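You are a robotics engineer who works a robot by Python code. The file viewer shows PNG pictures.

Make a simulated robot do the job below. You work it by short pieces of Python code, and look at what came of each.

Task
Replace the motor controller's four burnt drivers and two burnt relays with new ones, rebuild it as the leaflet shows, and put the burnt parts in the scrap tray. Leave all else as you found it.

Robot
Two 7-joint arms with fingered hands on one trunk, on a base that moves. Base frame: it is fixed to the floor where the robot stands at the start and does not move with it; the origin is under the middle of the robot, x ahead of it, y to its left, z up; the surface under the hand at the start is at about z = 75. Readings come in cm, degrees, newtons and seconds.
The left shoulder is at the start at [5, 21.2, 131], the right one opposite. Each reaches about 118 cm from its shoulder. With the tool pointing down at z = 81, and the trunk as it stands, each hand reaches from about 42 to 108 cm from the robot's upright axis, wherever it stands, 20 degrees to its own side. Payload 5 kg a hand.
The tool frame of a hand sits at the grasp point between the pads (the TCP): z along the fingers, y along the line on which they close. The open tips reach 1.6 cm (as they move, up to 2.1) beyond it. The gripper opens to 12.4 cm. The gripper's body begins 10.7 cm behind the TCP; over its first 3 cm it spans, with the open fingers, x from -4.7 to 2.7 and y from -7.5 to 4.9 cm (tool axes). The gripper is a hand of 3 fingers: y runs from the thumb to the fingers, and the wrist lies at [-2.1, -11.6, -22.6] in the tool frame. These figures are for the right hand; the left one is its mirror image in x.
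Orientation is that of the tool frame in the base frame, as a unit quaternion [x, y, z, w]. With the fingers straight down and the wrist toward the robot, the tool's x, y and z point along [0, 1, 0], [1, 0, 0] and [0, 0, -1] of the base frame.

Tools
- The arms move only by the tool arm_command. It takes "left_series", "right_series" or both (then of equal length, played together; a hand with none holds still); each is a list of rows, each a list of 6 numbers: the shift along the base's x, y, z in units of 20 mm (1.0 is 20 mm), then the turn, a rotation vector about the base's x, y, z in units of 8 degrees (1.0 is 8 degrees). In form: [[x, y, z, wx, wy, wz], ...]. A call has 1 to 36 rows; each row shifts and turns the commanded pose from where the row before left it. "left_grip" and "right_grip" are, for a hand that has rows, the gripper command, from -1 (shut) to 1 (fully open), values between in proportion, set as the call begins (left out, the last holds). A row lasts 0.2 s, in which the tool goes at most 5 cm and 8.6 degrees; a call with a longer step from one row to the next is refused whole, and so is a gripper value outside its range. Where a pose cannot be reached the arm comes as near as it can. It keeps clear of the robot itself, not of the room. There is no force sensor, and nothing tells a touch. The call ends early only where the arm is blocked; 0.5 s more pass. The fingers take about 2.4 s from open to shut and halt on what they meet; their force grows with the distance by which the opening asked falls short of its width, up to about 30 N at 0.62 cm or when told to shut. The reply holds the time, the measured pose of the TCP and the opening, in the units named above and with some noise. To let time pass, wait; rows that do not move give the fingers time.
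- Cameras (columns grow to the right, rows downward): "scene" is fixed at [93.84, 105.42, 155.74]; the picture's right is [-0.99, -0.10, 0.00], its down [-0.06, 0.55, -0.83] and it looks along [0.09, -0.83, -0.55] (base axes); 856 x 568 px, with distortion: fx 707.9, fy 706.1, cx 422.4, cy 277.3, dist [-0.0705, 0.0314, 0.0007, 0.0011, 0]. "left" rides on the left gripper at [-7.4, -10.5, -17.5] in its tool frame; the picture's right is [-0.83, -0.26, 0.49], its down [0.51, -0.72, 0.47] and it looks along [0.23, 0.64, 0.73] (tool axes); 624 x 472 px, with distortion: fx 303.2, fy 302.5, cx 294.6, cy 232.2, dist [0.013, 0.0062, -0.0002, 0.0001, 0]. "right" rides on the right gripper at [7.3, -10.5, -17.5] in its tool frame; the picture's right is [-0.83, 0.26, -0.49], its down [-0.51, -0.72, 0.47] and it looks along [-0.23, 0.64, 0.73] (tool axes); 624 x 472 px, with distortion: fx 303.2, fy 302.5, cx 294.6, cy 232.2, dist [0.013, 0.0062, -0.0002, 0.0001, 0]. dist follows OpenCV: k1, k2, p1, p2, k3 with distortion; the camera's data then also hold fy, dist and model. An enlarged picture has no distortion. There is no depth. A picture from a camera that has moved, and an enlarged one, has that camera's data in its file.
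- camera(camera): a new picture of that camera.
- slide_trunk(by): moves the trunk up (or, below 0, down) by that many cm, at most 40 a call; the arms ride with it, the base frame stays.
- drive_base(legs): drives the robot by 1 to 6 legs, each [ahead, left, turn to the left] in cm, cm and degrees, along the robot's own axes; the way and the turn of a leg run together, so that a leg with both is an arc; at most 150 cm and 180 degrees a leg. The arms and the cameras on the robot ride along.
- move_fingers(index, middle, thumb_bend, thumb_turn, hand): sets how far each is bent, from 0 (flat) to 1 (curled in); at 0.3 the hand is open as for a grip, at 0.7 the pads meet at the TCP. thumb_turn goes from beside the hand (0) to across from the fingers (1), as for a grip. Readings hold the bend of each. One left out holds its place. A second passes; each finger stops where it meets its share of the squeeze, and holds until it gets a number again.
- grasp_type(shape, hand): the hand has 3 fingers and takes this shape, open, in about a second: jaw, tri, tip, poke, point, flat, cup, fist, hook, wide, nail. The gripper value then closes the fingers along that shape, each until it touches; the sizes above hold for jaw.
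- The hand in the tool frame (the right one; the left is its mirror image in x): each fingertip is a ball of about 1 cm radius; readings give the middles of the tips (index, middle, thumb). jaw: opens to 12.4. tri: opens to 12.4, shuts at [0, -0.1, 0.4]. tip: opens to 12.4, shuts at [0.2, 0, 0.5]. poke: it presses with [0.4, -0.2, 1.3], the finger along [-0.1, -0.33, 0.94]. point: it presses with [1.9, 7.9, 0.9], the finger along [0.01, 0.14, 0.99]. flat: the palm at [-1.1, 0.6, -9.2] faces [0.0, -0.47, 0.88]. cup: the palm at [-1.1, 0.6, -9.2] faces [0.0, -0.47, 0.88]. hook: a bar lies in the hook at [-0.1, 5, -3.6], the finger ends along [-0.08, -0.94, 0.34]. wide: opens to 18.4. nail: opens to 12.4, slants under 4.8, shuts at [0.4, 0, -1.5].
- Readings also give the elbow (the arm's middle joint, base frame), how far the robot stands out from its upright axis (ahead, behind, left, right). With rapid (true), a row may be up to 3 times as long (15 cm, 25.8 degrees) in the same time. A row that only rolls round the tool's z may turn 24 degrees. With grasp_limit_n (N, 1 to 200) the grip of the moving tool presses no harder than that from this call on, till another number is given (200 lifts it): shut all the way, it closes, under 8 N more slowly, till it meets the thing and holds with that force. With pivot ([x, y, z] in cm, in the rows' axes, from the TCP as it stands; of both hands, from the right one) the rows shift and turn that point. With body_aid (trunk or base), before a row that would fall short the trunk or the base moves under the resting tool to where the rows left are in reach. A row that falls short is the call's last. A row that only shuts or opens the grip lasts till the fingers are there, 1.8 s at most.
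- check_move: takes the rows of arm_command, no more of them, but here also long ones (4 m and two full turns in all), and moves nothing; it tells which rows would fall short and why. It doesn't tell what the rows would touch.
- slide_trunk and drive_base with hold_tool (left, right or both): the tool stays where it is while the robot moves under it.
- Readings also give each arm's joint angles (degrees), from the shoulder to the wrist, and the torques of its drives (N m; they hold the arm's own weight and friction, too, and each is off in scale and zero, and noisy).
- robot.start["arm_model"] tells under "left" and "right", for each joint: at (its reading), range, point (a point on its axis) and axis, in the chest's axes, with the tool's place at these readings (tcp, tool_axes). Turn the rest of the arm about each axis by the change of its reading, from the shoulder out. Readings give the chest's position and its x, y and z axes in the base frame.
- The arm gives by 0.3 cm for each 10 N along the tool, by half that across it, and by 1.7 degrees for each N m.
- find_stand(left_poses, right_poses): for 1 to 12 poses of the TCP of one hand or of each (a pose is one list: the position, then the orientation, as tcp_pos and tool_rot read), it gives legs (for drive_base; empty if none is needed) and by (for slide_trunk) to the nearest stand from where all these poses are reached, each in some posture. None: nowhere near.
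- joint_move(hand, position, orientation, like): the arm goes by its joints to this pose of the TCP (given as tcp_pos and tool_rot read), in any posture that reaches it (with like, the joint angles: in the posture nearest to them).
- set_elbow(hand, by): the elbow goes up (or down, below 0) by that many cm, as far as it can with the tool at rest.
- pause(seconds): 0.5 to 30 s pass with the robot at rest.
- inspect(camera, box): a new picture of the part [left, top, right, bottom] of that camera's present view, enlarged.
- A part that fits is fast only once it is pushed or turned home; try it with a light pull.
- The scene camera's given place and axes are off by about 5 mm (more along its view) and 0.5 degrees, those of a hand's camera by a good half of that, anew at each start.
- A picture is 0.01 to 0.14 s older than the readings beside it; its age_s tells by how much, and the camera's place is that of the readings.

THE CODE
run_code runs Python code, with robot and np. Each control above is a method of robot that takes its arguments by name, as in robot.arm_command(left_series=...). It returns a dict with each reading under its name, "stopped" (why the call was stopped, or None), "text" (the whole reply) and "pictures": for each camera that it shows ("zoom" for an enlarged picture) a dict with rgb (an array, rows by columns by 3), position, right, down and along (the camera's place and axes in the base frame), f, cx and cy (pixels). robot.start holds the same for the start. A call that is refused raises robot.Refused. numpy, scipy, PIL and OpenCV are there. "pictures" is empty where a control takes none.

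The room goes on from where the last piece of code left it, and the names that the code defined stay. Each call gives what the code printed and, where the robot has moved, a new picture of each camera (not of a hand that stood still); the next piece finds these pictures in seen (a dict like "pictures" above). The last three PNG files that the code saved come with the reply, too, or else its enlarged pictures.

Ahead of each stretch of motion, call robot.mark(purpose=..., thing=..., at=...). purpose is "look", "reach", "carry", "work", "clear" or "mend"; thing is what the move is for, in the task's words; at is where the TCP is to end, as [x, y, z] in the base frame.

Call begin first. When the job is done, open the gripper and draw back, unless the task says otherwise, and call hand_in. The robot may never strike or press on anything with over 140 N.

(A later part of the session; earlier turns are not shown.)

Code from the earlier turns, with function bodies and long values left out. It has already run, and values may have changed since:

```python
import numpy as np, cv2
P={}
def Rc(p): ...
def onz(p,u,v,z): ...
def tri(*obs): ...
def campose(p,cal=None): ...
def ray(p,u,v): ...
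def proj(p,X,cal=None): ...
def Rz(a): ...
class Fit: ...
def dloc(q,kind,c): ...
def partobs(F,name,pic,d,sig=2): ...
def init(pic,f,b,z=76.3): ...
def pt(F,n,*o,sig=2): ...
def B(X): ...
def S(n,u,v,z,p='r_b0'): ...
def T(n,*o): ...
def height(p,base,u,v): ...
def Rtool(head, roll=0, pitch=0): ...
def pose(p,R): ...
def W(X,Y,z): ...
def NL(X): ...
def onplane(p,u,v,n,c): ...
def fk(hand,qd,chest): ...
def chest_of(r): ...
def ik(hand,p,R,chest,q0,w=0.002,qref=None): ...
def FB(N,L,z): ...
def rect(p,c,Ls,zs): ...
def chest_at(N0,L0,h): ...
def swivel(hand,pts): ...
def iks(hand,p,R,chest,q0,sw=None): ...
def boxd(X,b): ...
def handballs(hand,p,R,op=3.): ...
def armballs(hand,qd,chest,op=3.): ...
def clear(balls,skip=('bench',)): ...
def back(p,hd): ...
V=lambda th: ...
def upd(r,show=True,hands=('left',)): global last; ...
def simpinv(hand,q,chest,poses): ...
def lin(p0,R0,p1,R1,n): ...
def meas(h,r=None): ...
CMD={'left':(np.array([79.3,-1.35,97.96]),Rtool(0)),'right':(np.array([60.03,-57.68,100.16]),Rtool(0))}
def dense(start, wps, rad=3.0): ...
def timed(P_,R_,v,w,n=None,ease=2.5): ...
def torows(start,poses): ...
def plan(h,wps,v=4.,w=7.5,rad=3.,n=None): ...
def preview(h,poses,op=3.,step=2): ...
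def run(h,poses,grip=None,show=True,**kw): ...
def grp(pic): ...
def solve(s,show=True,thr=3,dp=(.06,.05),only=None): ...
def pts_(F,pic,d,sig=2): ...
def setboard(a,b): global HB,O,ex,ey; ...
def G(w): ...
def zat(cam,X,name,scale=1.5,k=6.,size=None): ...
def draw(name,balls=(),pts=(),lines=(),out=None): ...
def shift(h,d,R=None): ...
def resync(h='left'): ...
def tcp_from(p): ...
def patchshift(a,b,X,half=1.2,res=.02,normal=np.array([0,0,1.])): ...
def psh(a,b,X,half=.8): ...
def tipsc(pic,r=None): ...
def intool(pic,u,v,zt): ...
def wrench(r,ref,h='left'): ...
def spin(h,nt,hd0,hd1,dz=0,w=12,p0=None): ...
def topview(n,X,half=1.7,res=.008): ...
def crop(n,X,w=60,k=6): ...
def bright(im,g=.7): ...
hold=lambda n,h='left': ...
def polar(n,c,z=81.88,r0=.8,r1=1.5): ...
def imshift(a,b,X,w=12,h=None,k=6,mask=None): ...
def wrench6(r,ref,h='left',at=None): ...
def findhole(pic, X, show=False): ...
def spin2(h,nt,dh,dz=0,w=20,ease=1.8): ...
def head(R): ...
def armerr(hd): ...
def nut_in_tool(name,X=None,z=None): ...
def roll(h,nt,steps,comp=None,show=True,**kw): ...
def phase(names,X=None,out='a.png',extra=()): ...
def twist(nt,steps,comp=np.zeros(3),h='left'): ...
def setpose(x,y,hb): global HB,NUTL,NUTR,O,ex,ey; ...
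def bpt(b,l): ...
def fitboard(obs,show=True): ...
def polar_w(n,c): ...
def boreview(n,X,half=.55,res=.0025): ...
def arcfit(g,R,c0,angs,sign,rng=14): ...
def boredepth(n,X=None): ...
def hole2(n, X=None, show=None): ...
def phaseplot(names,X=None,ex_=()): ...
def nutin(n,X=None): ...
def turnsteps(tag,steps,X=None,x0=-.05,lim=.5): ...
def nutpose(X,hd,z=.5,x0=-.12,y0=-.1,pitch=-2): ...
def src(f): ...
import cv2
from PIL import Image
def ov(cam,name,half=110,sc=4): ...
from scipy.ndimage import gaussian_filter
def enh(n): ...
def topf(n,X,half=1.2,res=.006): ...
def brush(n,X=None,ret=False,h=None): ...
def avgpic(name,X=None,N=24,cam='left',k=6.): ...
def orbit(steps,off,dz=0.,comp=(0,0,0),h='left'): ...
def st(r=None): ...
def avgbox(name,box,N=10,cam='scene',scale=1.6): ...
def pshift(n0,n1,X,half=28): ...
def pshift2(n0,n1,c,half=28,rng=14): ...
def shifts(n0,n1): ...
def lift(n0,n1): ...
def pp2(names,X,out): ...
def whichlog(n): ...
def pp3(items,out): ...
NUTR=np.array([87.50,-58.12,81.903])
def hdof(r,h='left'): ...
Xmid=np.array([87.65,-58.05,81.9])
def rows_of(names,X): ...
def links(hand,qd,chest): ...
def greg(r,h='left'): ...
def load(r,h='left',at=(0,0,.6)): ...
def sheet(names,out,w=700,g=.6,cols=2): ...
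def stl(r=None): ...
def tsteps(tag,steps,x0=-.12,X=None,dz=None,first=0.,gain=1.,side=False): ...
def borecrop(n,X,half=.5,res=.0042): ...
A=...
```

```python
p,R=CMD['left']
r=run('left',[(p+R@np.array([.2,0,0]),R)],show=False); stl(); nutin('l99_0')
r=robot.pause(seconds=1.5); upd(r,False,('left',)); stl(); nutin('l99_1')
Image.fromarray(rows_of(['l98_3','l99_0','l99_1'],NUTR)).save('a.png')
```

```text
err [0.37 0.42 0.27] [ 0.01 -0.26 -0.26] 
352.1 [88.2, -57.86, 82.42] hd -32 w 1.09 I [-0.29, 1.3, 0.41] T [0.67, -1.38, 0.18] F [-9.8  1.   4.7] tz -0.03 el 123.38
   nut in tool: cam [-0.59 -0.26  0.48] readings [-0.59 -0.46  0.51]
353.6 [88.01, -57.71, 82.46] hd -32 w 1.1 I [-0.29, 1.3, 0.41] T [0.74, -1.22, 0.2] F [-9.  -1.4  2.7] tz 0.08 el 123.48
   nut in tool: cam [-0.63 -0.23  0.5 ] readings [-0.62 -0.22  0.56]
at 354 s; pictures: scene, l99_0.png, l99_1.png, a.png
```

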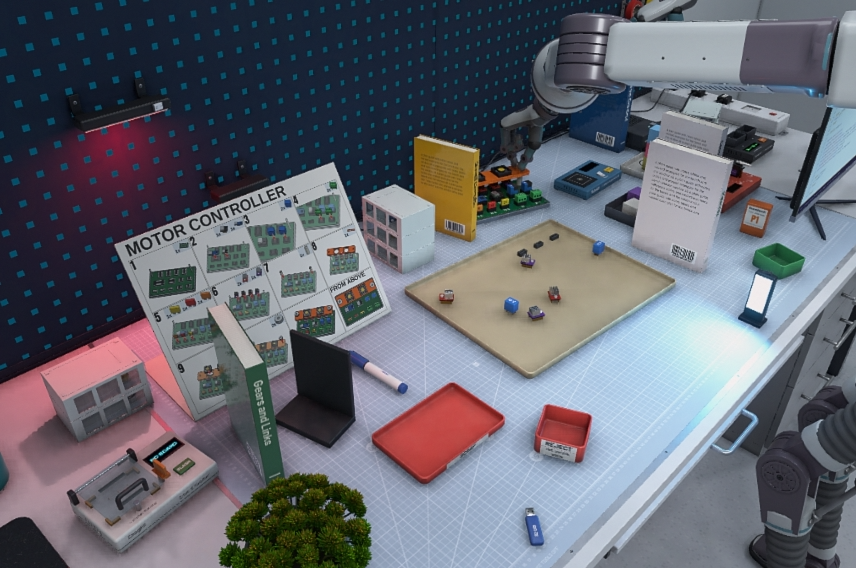

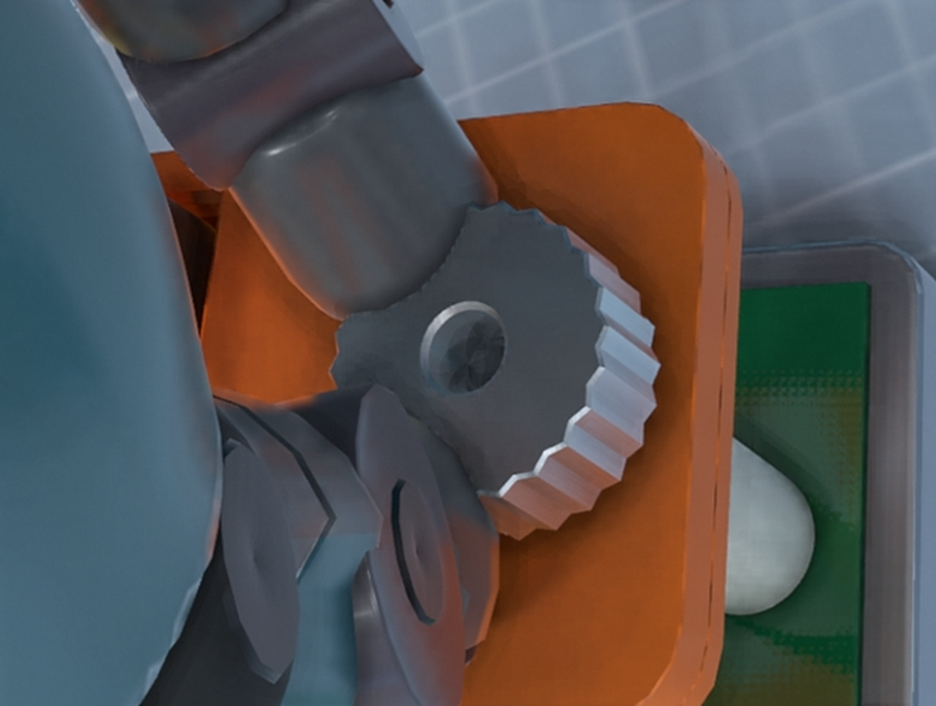

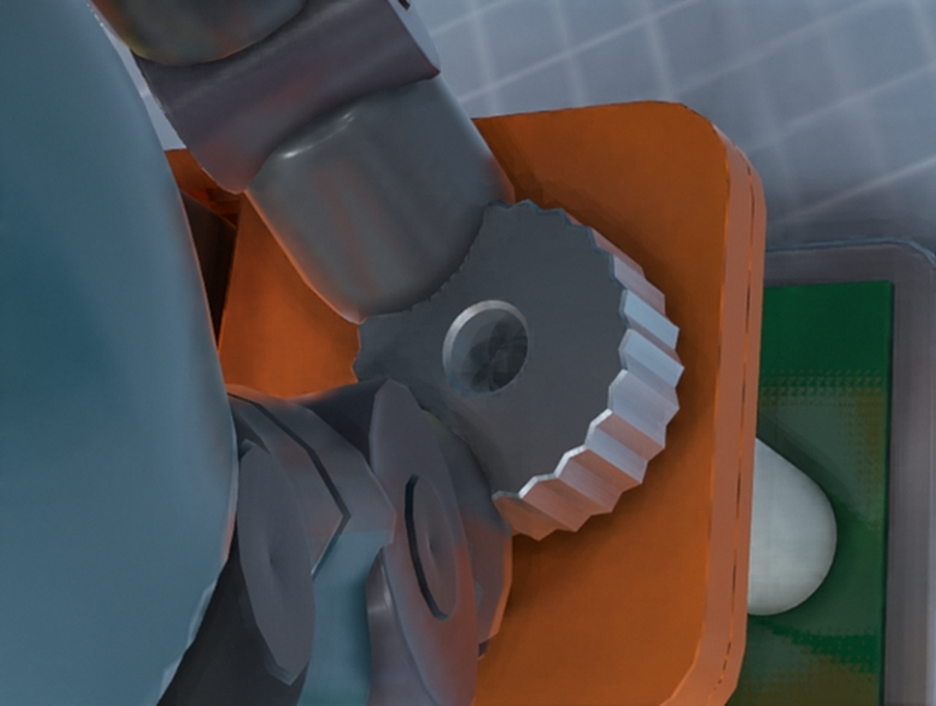

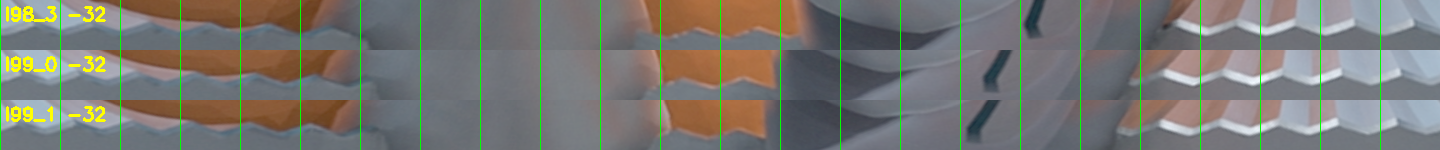

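```python
p,R=CMD['left']
def centred(R,z,x0=-.12,y0=-.1,X=None,err=(-.05,.08,0)):
    X=NUTR if X is None else X; c=X-R@np.array([x0,y0,0])-np.array(err); c[2]=z; return c
c=centred(R,82.42); print(p,c)
robot.mark(purpose='mend',thing='right thumb nut',at=list(map(float,c)))
r=run('left',[(p,R),(p,R),(c,R),(c,R)],grip=G(3.0),show=False); stl(); nutin('l100_a')
```

```text
[ 87.835 -58.284  82.15 ] [ 87.698 -58.151  82.42 ]
  err [-0.17  0.19 -0.02] [-0.06  0.1  -0.  ] 
355.5 [87.53, -57.96, 82.4] hd -32 w 3.06 I [-0.16, 2.44, 0.52] T [0.08, -2.68, 0.38] F [ 0.3 -0.8 -1.1] tz 0.06 el 123.08
   nut in tool: cam [-0.07  0.17  0.71] readings [-0.15  0.06  0.5 ]
at 356 s; pictures: scene, left, l100_a.png
```

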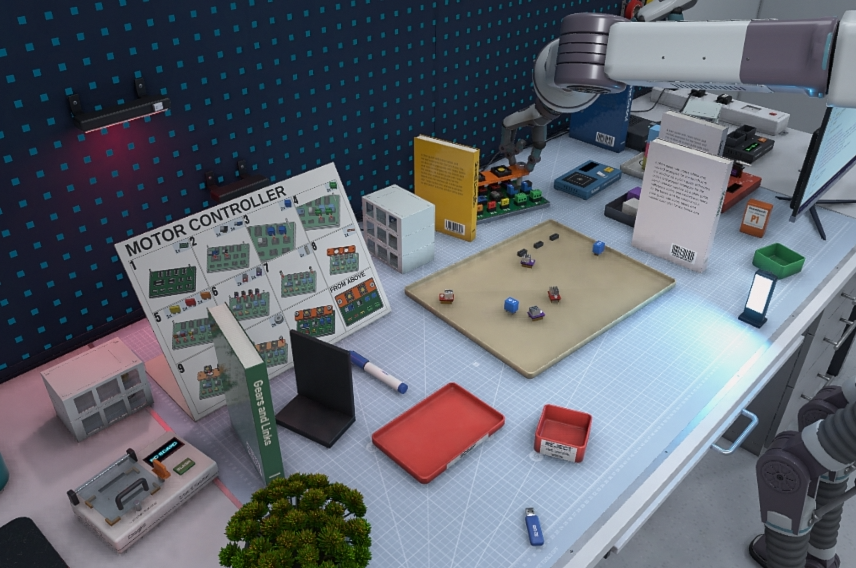

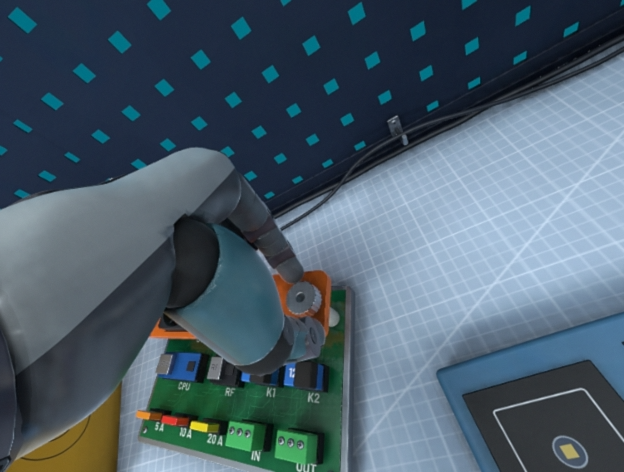

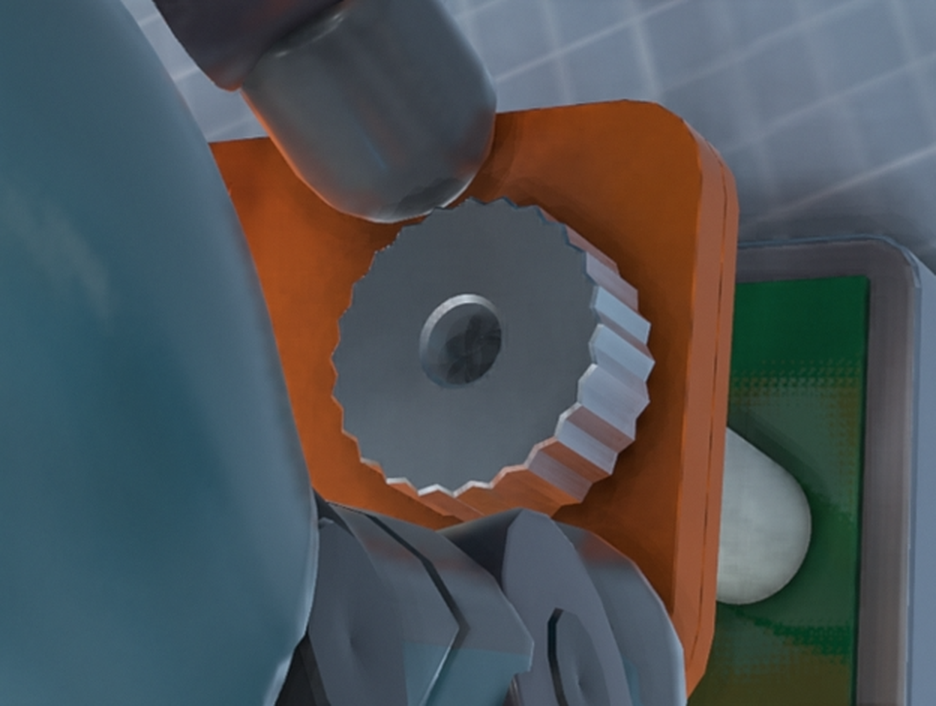

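```python
robot.mark(purpose='work',thing='right thumb nut',at=list(map(float,CMD['left'][0])))
r=run('left',hold(8),grip=-1,grasp_limit_n=8,show=False); stl(); nutin('l100_s')
nm=[]
for k,a in enumerate([11,19,23]):
    r=run('left',orbit([a],(-.1,.03)),show=False,rapid=True); stl(); nm.append('l100_%d'%k); t,t2=nutin(nm[-1])
    if abs(r['left_fingertips'][2][0])>.55: break
Image.fromarray(rows_of(['l99_1','l100_a','l100_s']+nm,NUTR)).save('a.png')
```

```text
err [-0.14  0.21  0.03] [-0.06  0.1  -0.  ] 
357.9 [87.56, -57.94, 82.45] hd -32 w 2.26 I [-0.17, 2.05, 0.51] T [0.01, -2.09, 0.27] F [-0.7 -0.7  0.1] tz 0.00 el 123.45
   nut in tool: cam [-0.09  0.17  0.76] readings [-0.18  0.05  0.55]
  err [-0.17  0.18  0.03] [-0.19 -0.13 -0.35] 
358.6 [87.51, -57.97, 82.45] hd -21 w 2.26 I [-0.17, 2.05, 0.51] T [0.11, -1.99, 0.27] F [ 0.2 -0.5  0.4] tz 0.00 el 122.88
   nut in tool: cam [-0.12  0.05  0.57] readings [-0.14  0.04  0.55]
  err [-0.11  0.24  0.02] [-0.08  0.24  0.06] 
359.3 [87.53, -57.91, 82.44] hd -2 w 2.1 I [-0.17, 2.05, 0.51] T [0.11, -2.05, 0.38] F [-1.2  0.1  0.7] tz -0.05 el 122.43
   nut in tool: cam [-0.21  0.02  0.6 ] readings [-0.21 -0.02  0.54]
  err [-0.35  0.1   0.08] [-0.22 -0.12 -0.22] 
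360.0 [87.26, -58.07, 82.5] hd 21 w 2.43 I [-0.24, 2.16, 0.58] T [-0.07, -2.14, 0.27] F [0.4 1.4 1. ] tz -0.02 el 120.47
   nut in tool: cam [-0.06  0.11  0.61] readings [-0.13  0.21  0.6 ]
at 360 s; pictures: scene, left, l100_1.png, l100_2.png, a.png
```

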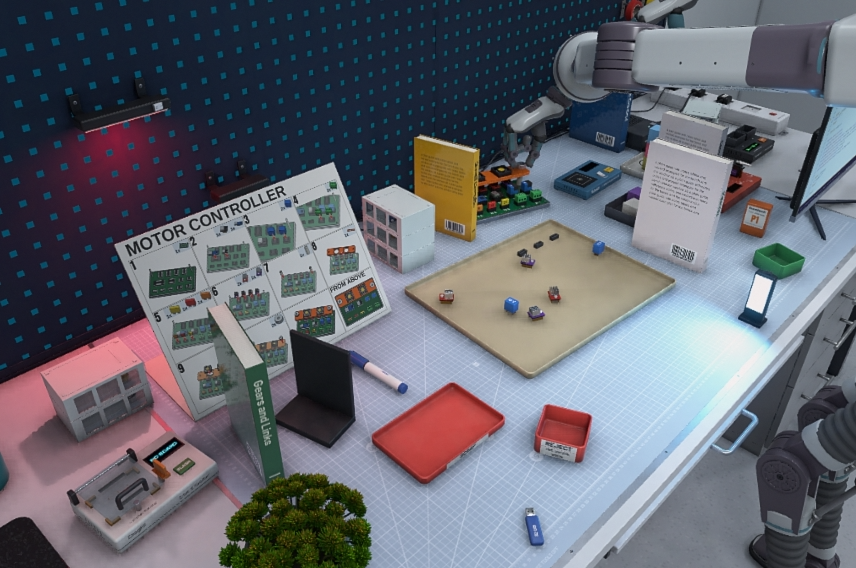

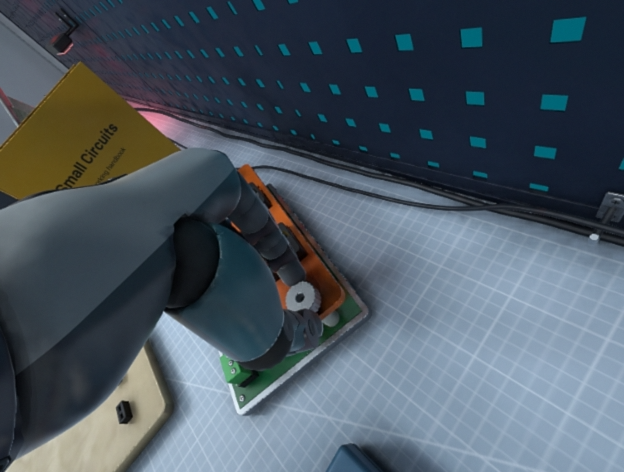

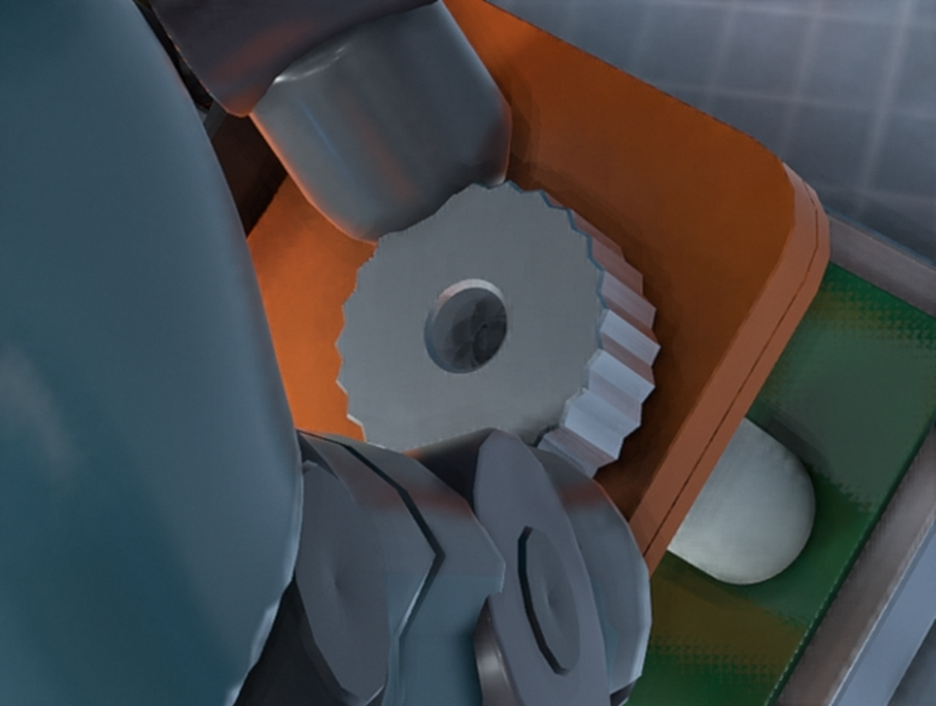

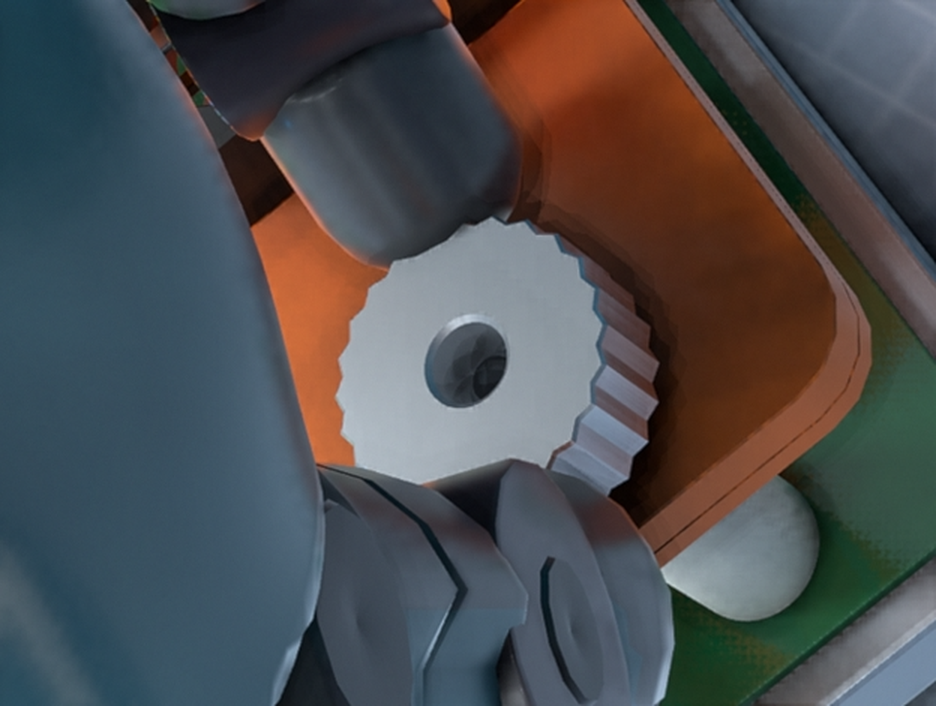

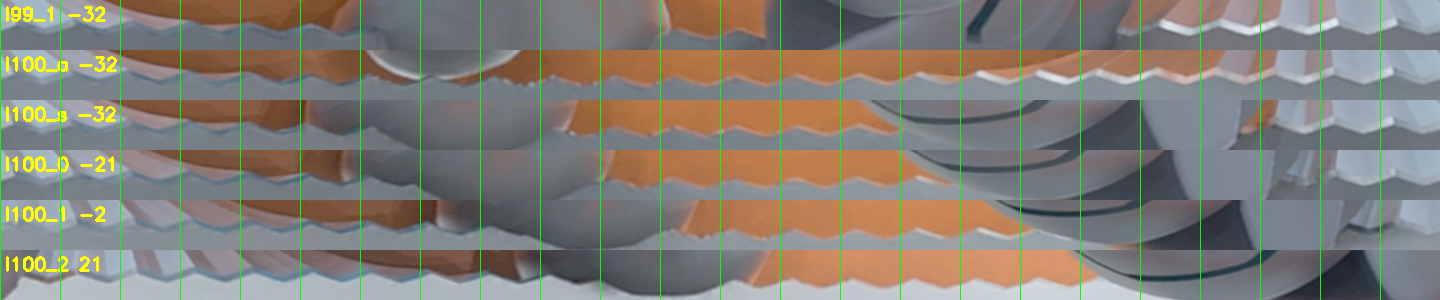

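```python
p,R=CMD['left']; ty=R[:,1]*[1,1,0]; tx=R[:,0]*[1,1,0]
robot.mark(purpose='work',thing='right thumb nut',at=list(map(float,p+1.2*ty)))
r=run('left',[(p,R),(p,R),(p+.45*ty,R),(p+.85*ty,R)],grip=G(3.4),show=False); stl(); nutin('l101_0'); zat('scene',NUTR,'s101_0',1.3,12)
for k in range(1,5):
    r=run('left',[shift('left',.25*ty)],show=False); stl(); nutin('l101_%d'%k); zat('scene',NUTR,'s101_%d'%k,1.3,12)
    if load(r)[0][1]>6.5: break
sheet(['s101_0','s101_%d'%(k-1),'s101_%d'%k,'l101_%d'%k],'a.png')
```

```text
err [-0.41  0.06  0.15] [-0.1  -0.35 -0.48] 
362.1 [87.99, -57.8, 82.57] hd 21 w 3.29 I [-0.2, 2.35, 0.51] T [0.01, -2.82, 0.26] F [0.  4.6 1.3] tz 0.02 el 120.47
   nut in tool: cam [-0.08 -0.57  0.65] readings [-0.13 -0.57  0.66]
  err [-0.59 -0.03  0.17] [ 0.    0.   -0.48] 
362.8 [88.04, -57.81, 82.59] hd 21 w 3.35 I [-0.19, 2.27, 0.44] T [0.07, -2.9, 0.38] F [0.1 8.4 2. ] tz 0.05 el 120.47
   nut in tool: cam [-0.01 -0.6   0.77] readings [-0.1  -0.61  0.69]
at 363 s; pictures: scene, left, l101_1.png, s101_1.png, a.png
```

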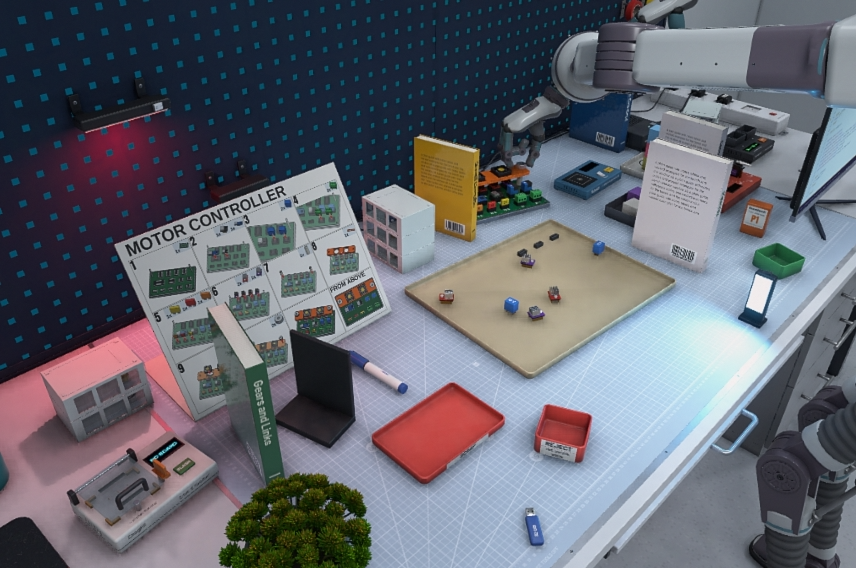

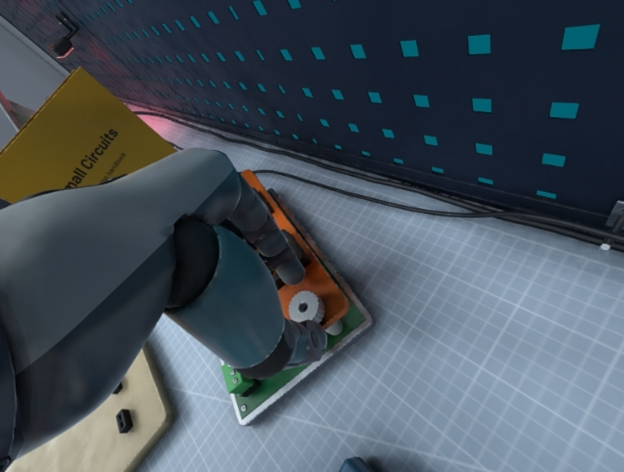

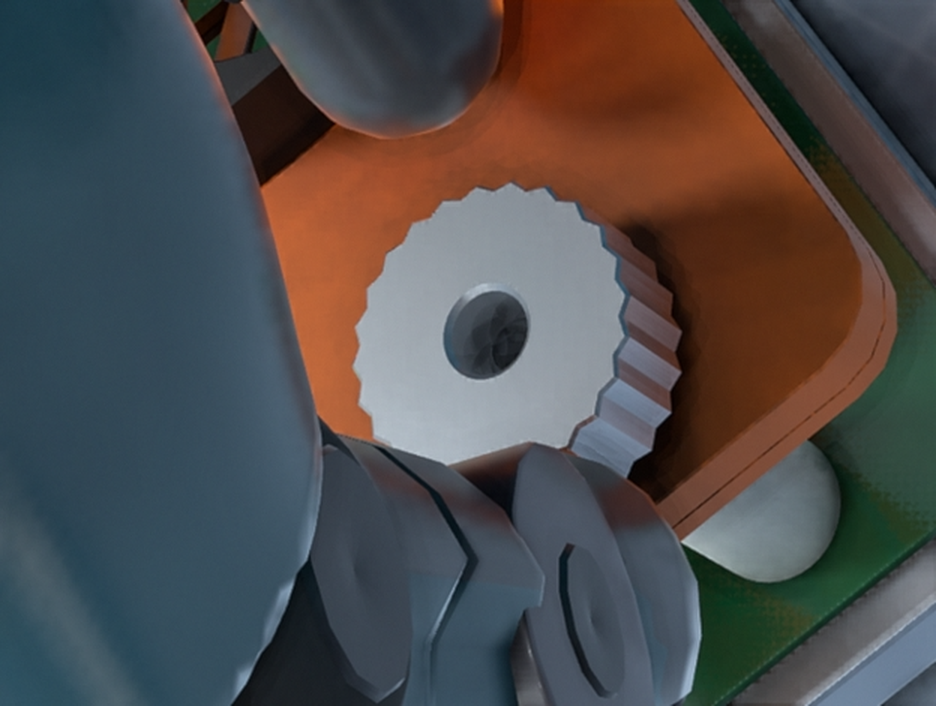

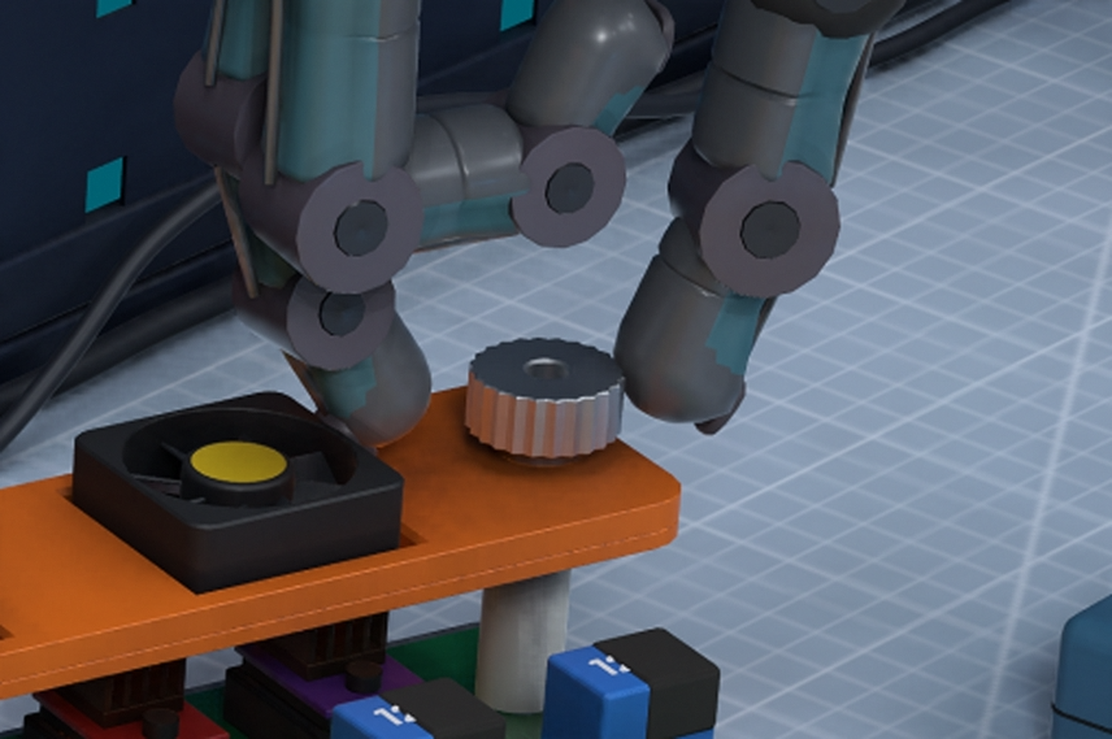

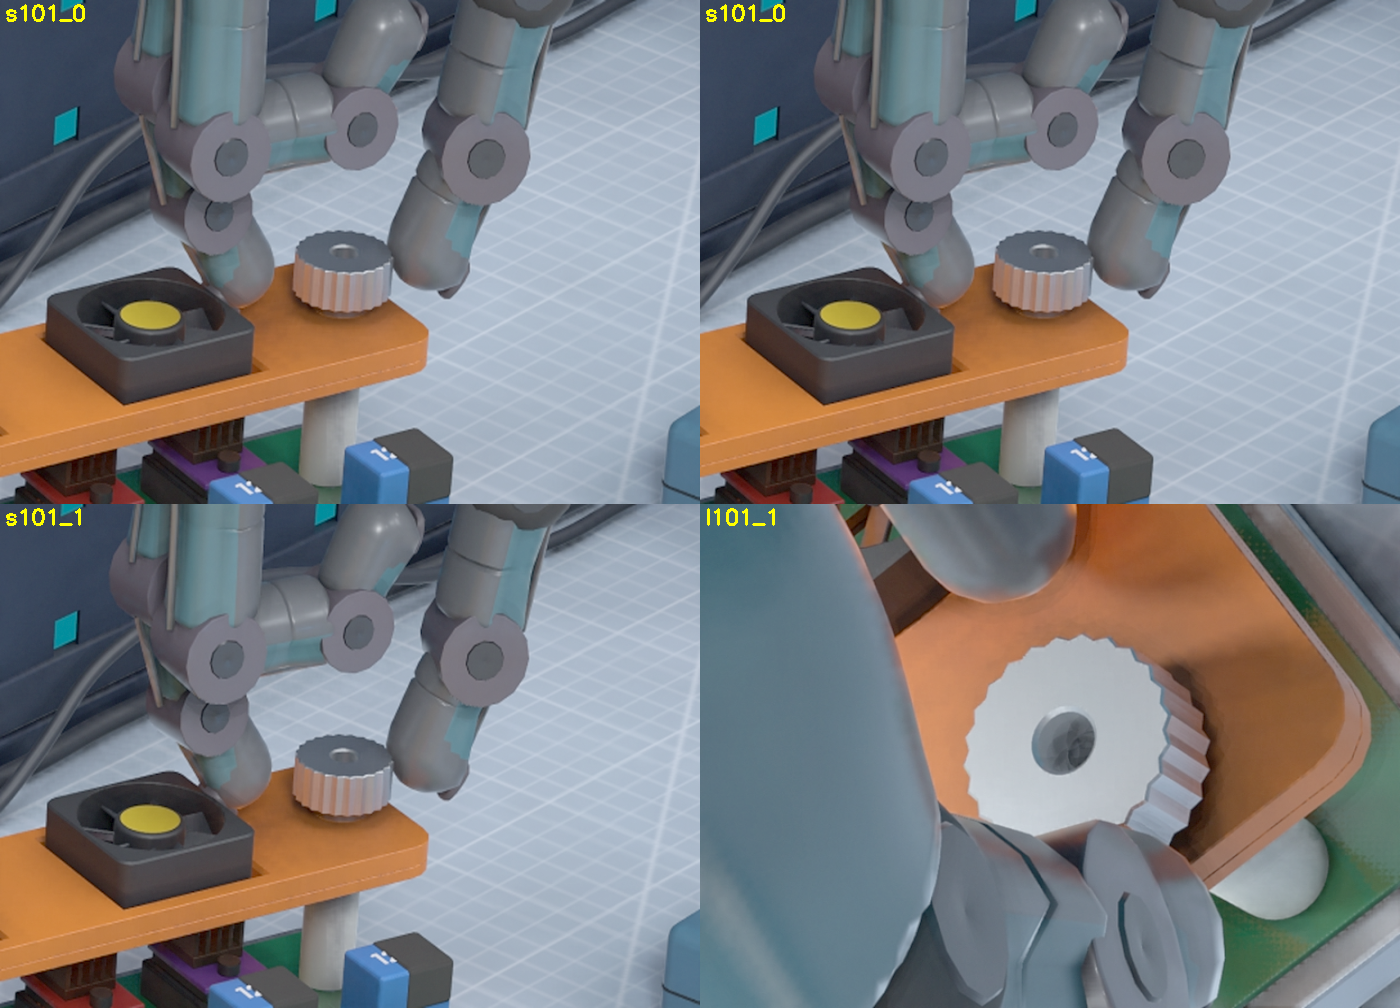

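```python
robot.mark(purpose='work',thing='right thumb nut',at=list(map(float,p-.8*ty)))
r=run('left',[(p+.4*ty,R),(p-.2*ty,R),(p-.45*ty,R)],show=False); stl(); nutin('l102_0'); zat('scene',NUTR,'s102_0',1.3,12)
for k in range(1,5):
    r=run('left',[shift('left',-.25*ty)],show=False); stl(); nutin('l102_%d'%k); zat('scene',NUTR,'s102_%d'%k,1.3,12)
    if load(r)[0][1]<-6.5: break
sheet(['l102_0','l102_%d'%(k-1),'s102_%d'%k,'l102_%d'%k],'a.png')
```

```text
err [-0.17  0.06  0.03] [-0.1  -0.35 -0.48] 
363.9 [87.02, -58.27, 82.45] hd 21 w 3.69 I [-0.04, 3.25, 0.62] T [-0.03, -2.8, 0.38] F [0.8 2.6 2.5] tz -0.00 el 120.2
   nut in tool: cam [-0.07  0.39  0.53] readings [-0.03  0.5   0.55]
  err [-0.14  0.19  0.  ] [-0.04 -0.25 -0.38] 
364.6 [86.81, -58.23, 82.42] hd 21 w 3.82 I [-0.09, 2.81, 0.49] T [-0.03, -2.8, 0.38] F [-0.   0.1 -0.8] tz -0.07 el 120.02
   nut in tool: cam [-0.12  0.6   0.65] readings [-0.14  0.68  0.52]
  err [-0.02  0.21 -0.08] [-0.04 -0.25 -0.38] 
365.3 [86.7, -58.3, 82.34] hd 21 w 3.67 I [-0.09, 2.81, 0.49] T [-0.03, -2.8, 0.38] F [ 0.  -1.8 -0.1] tz -0.02 el 119.89
   nut in tool: cam [-0.05  0.93  0.72] readings [-0.11  0.81  0.44]
  err [0.1  0.22 0.13] [ 0.15 -0.38 -0.38] 
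365.8 [86.59, -58.38, 82.55] hd 21 w 3.42 I [-0.09, 2.81, 0.49] T [-0.03, -2.8, 0.38] F [-0.2 -1.  -0.9] tz -0.06 el 120.17
   nut in tool: cam [-0.1   1.1   0.62] readings [-0.08  0.94  0.65]
  err [-0.12  0.14  0.14] [ 0.03 -0.16 -0.13] 
366.5 [86.13, -58.55, 82.56] hd 21 w 3.54 I [-0.11, 2.93, 0.52] T [-0.03, -2.8, 0.38] F [-0.7 -2.2 -0.3] tz -0.07 el 120.19
   nut in tool: cam [-0.11  1.27  0.56] readings [-0.09  1.43  0.66]
at 366 s; pictures: scene, left, l102_4.png, s102_4.png, a.png
```

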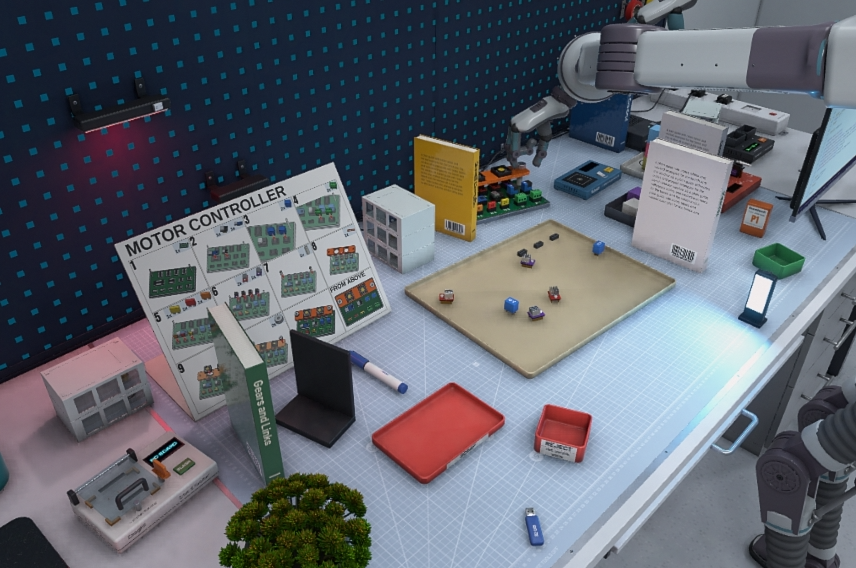

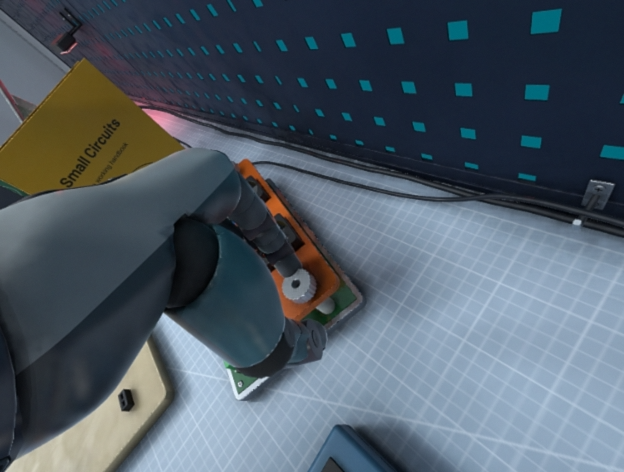

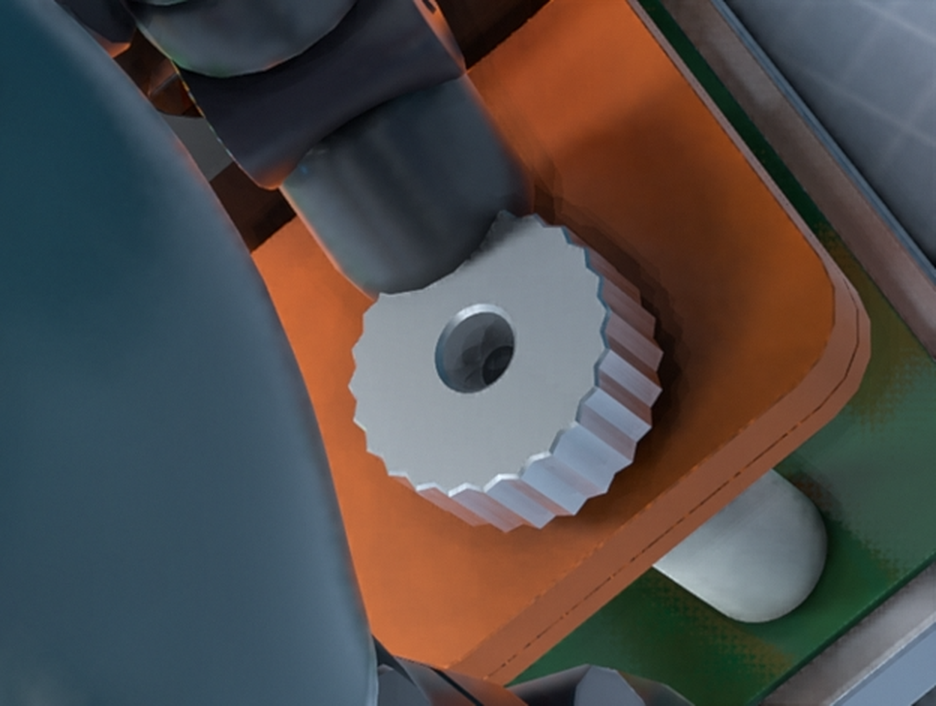

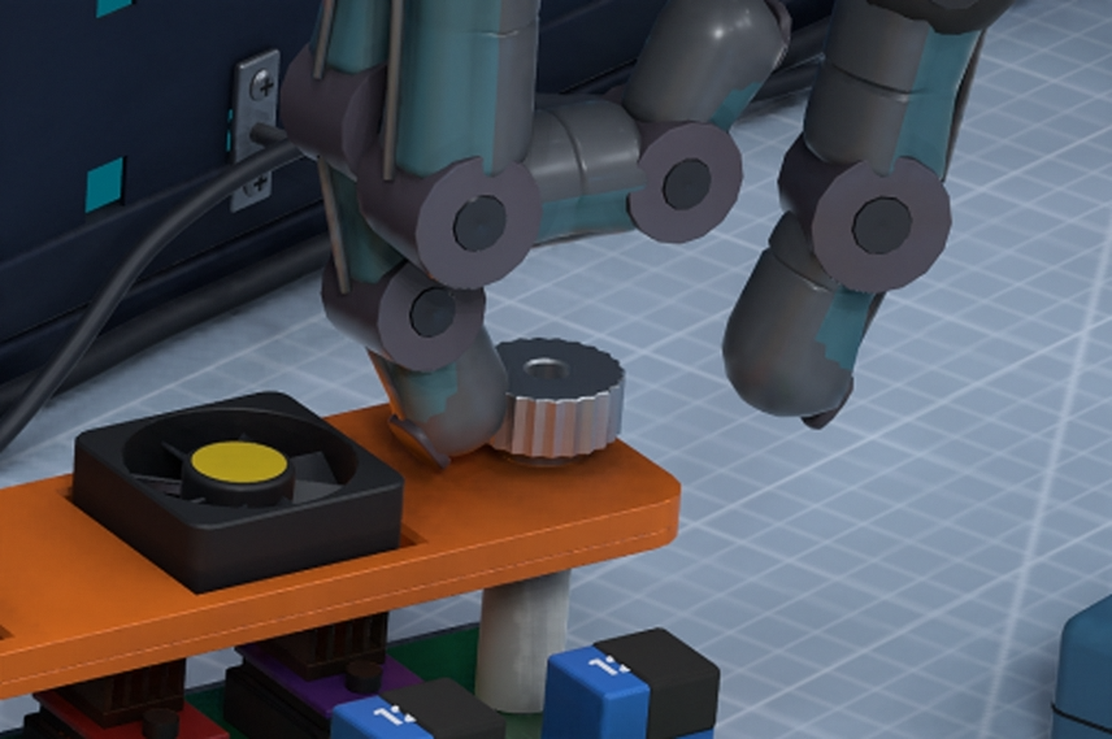

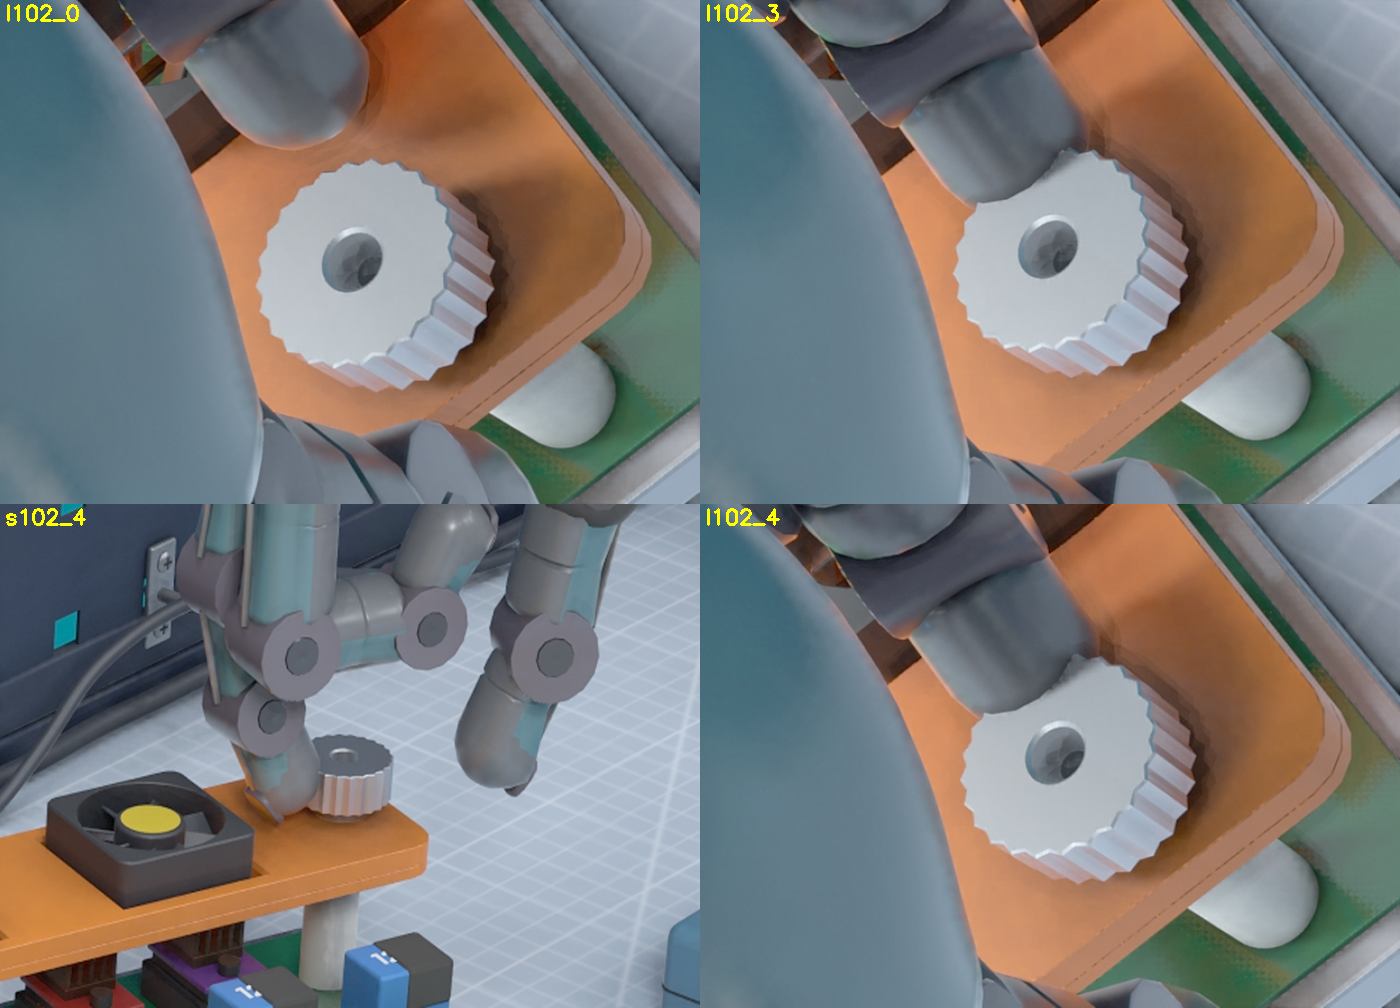

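```python
for k in range(5,9):
    r=run('left',[shift('left',-.22*ty)],show=False); stl(); nutin('l102_%d'%k); zat('scene',NUTR,'s102_%d'%k,1.3,12)
    if load(r)[0][1]<-7.0: break
sheet(['l102_%d'%(k-1),'s102_%d'%(k-1),'l102_%d'%k,'s102_%d'%k],'a.png')
```

```text
err [0.17 0.34 0.1 ] [ 0.06 -0.32 -0.13] 
367.2 [86.22, -58.43, 82.52] hd 21 w 3.65 I [-0.11, 2.93, 0.52] T [-0.03, -2.8, 0.38] F [-0.6 -4.5 -0.9] tz -0.07 el 119.84
   nut in tool: cam [-0.13  1.32  0.54] readings [-0.17  1.3   0.62]
  err [0.34 0.4  0.1 ] [ 0.15 -0.38 -0.22] 
367.9 [86.18, -58.45, 82.52] hd 21 w 3.65 I [-0.11, 2.93, 0.52] T [-0.03, -2.8, 0.38] F [-1.7 -7.  -1. ] tz -0.10 el 119.84
   nut in tool: cam [-0.11  1.4   0.6 ] readings [-0.16  1.35  0.63]
at 368 s; pictures: scene, l102_6.png, s102_6.png, a.png
```

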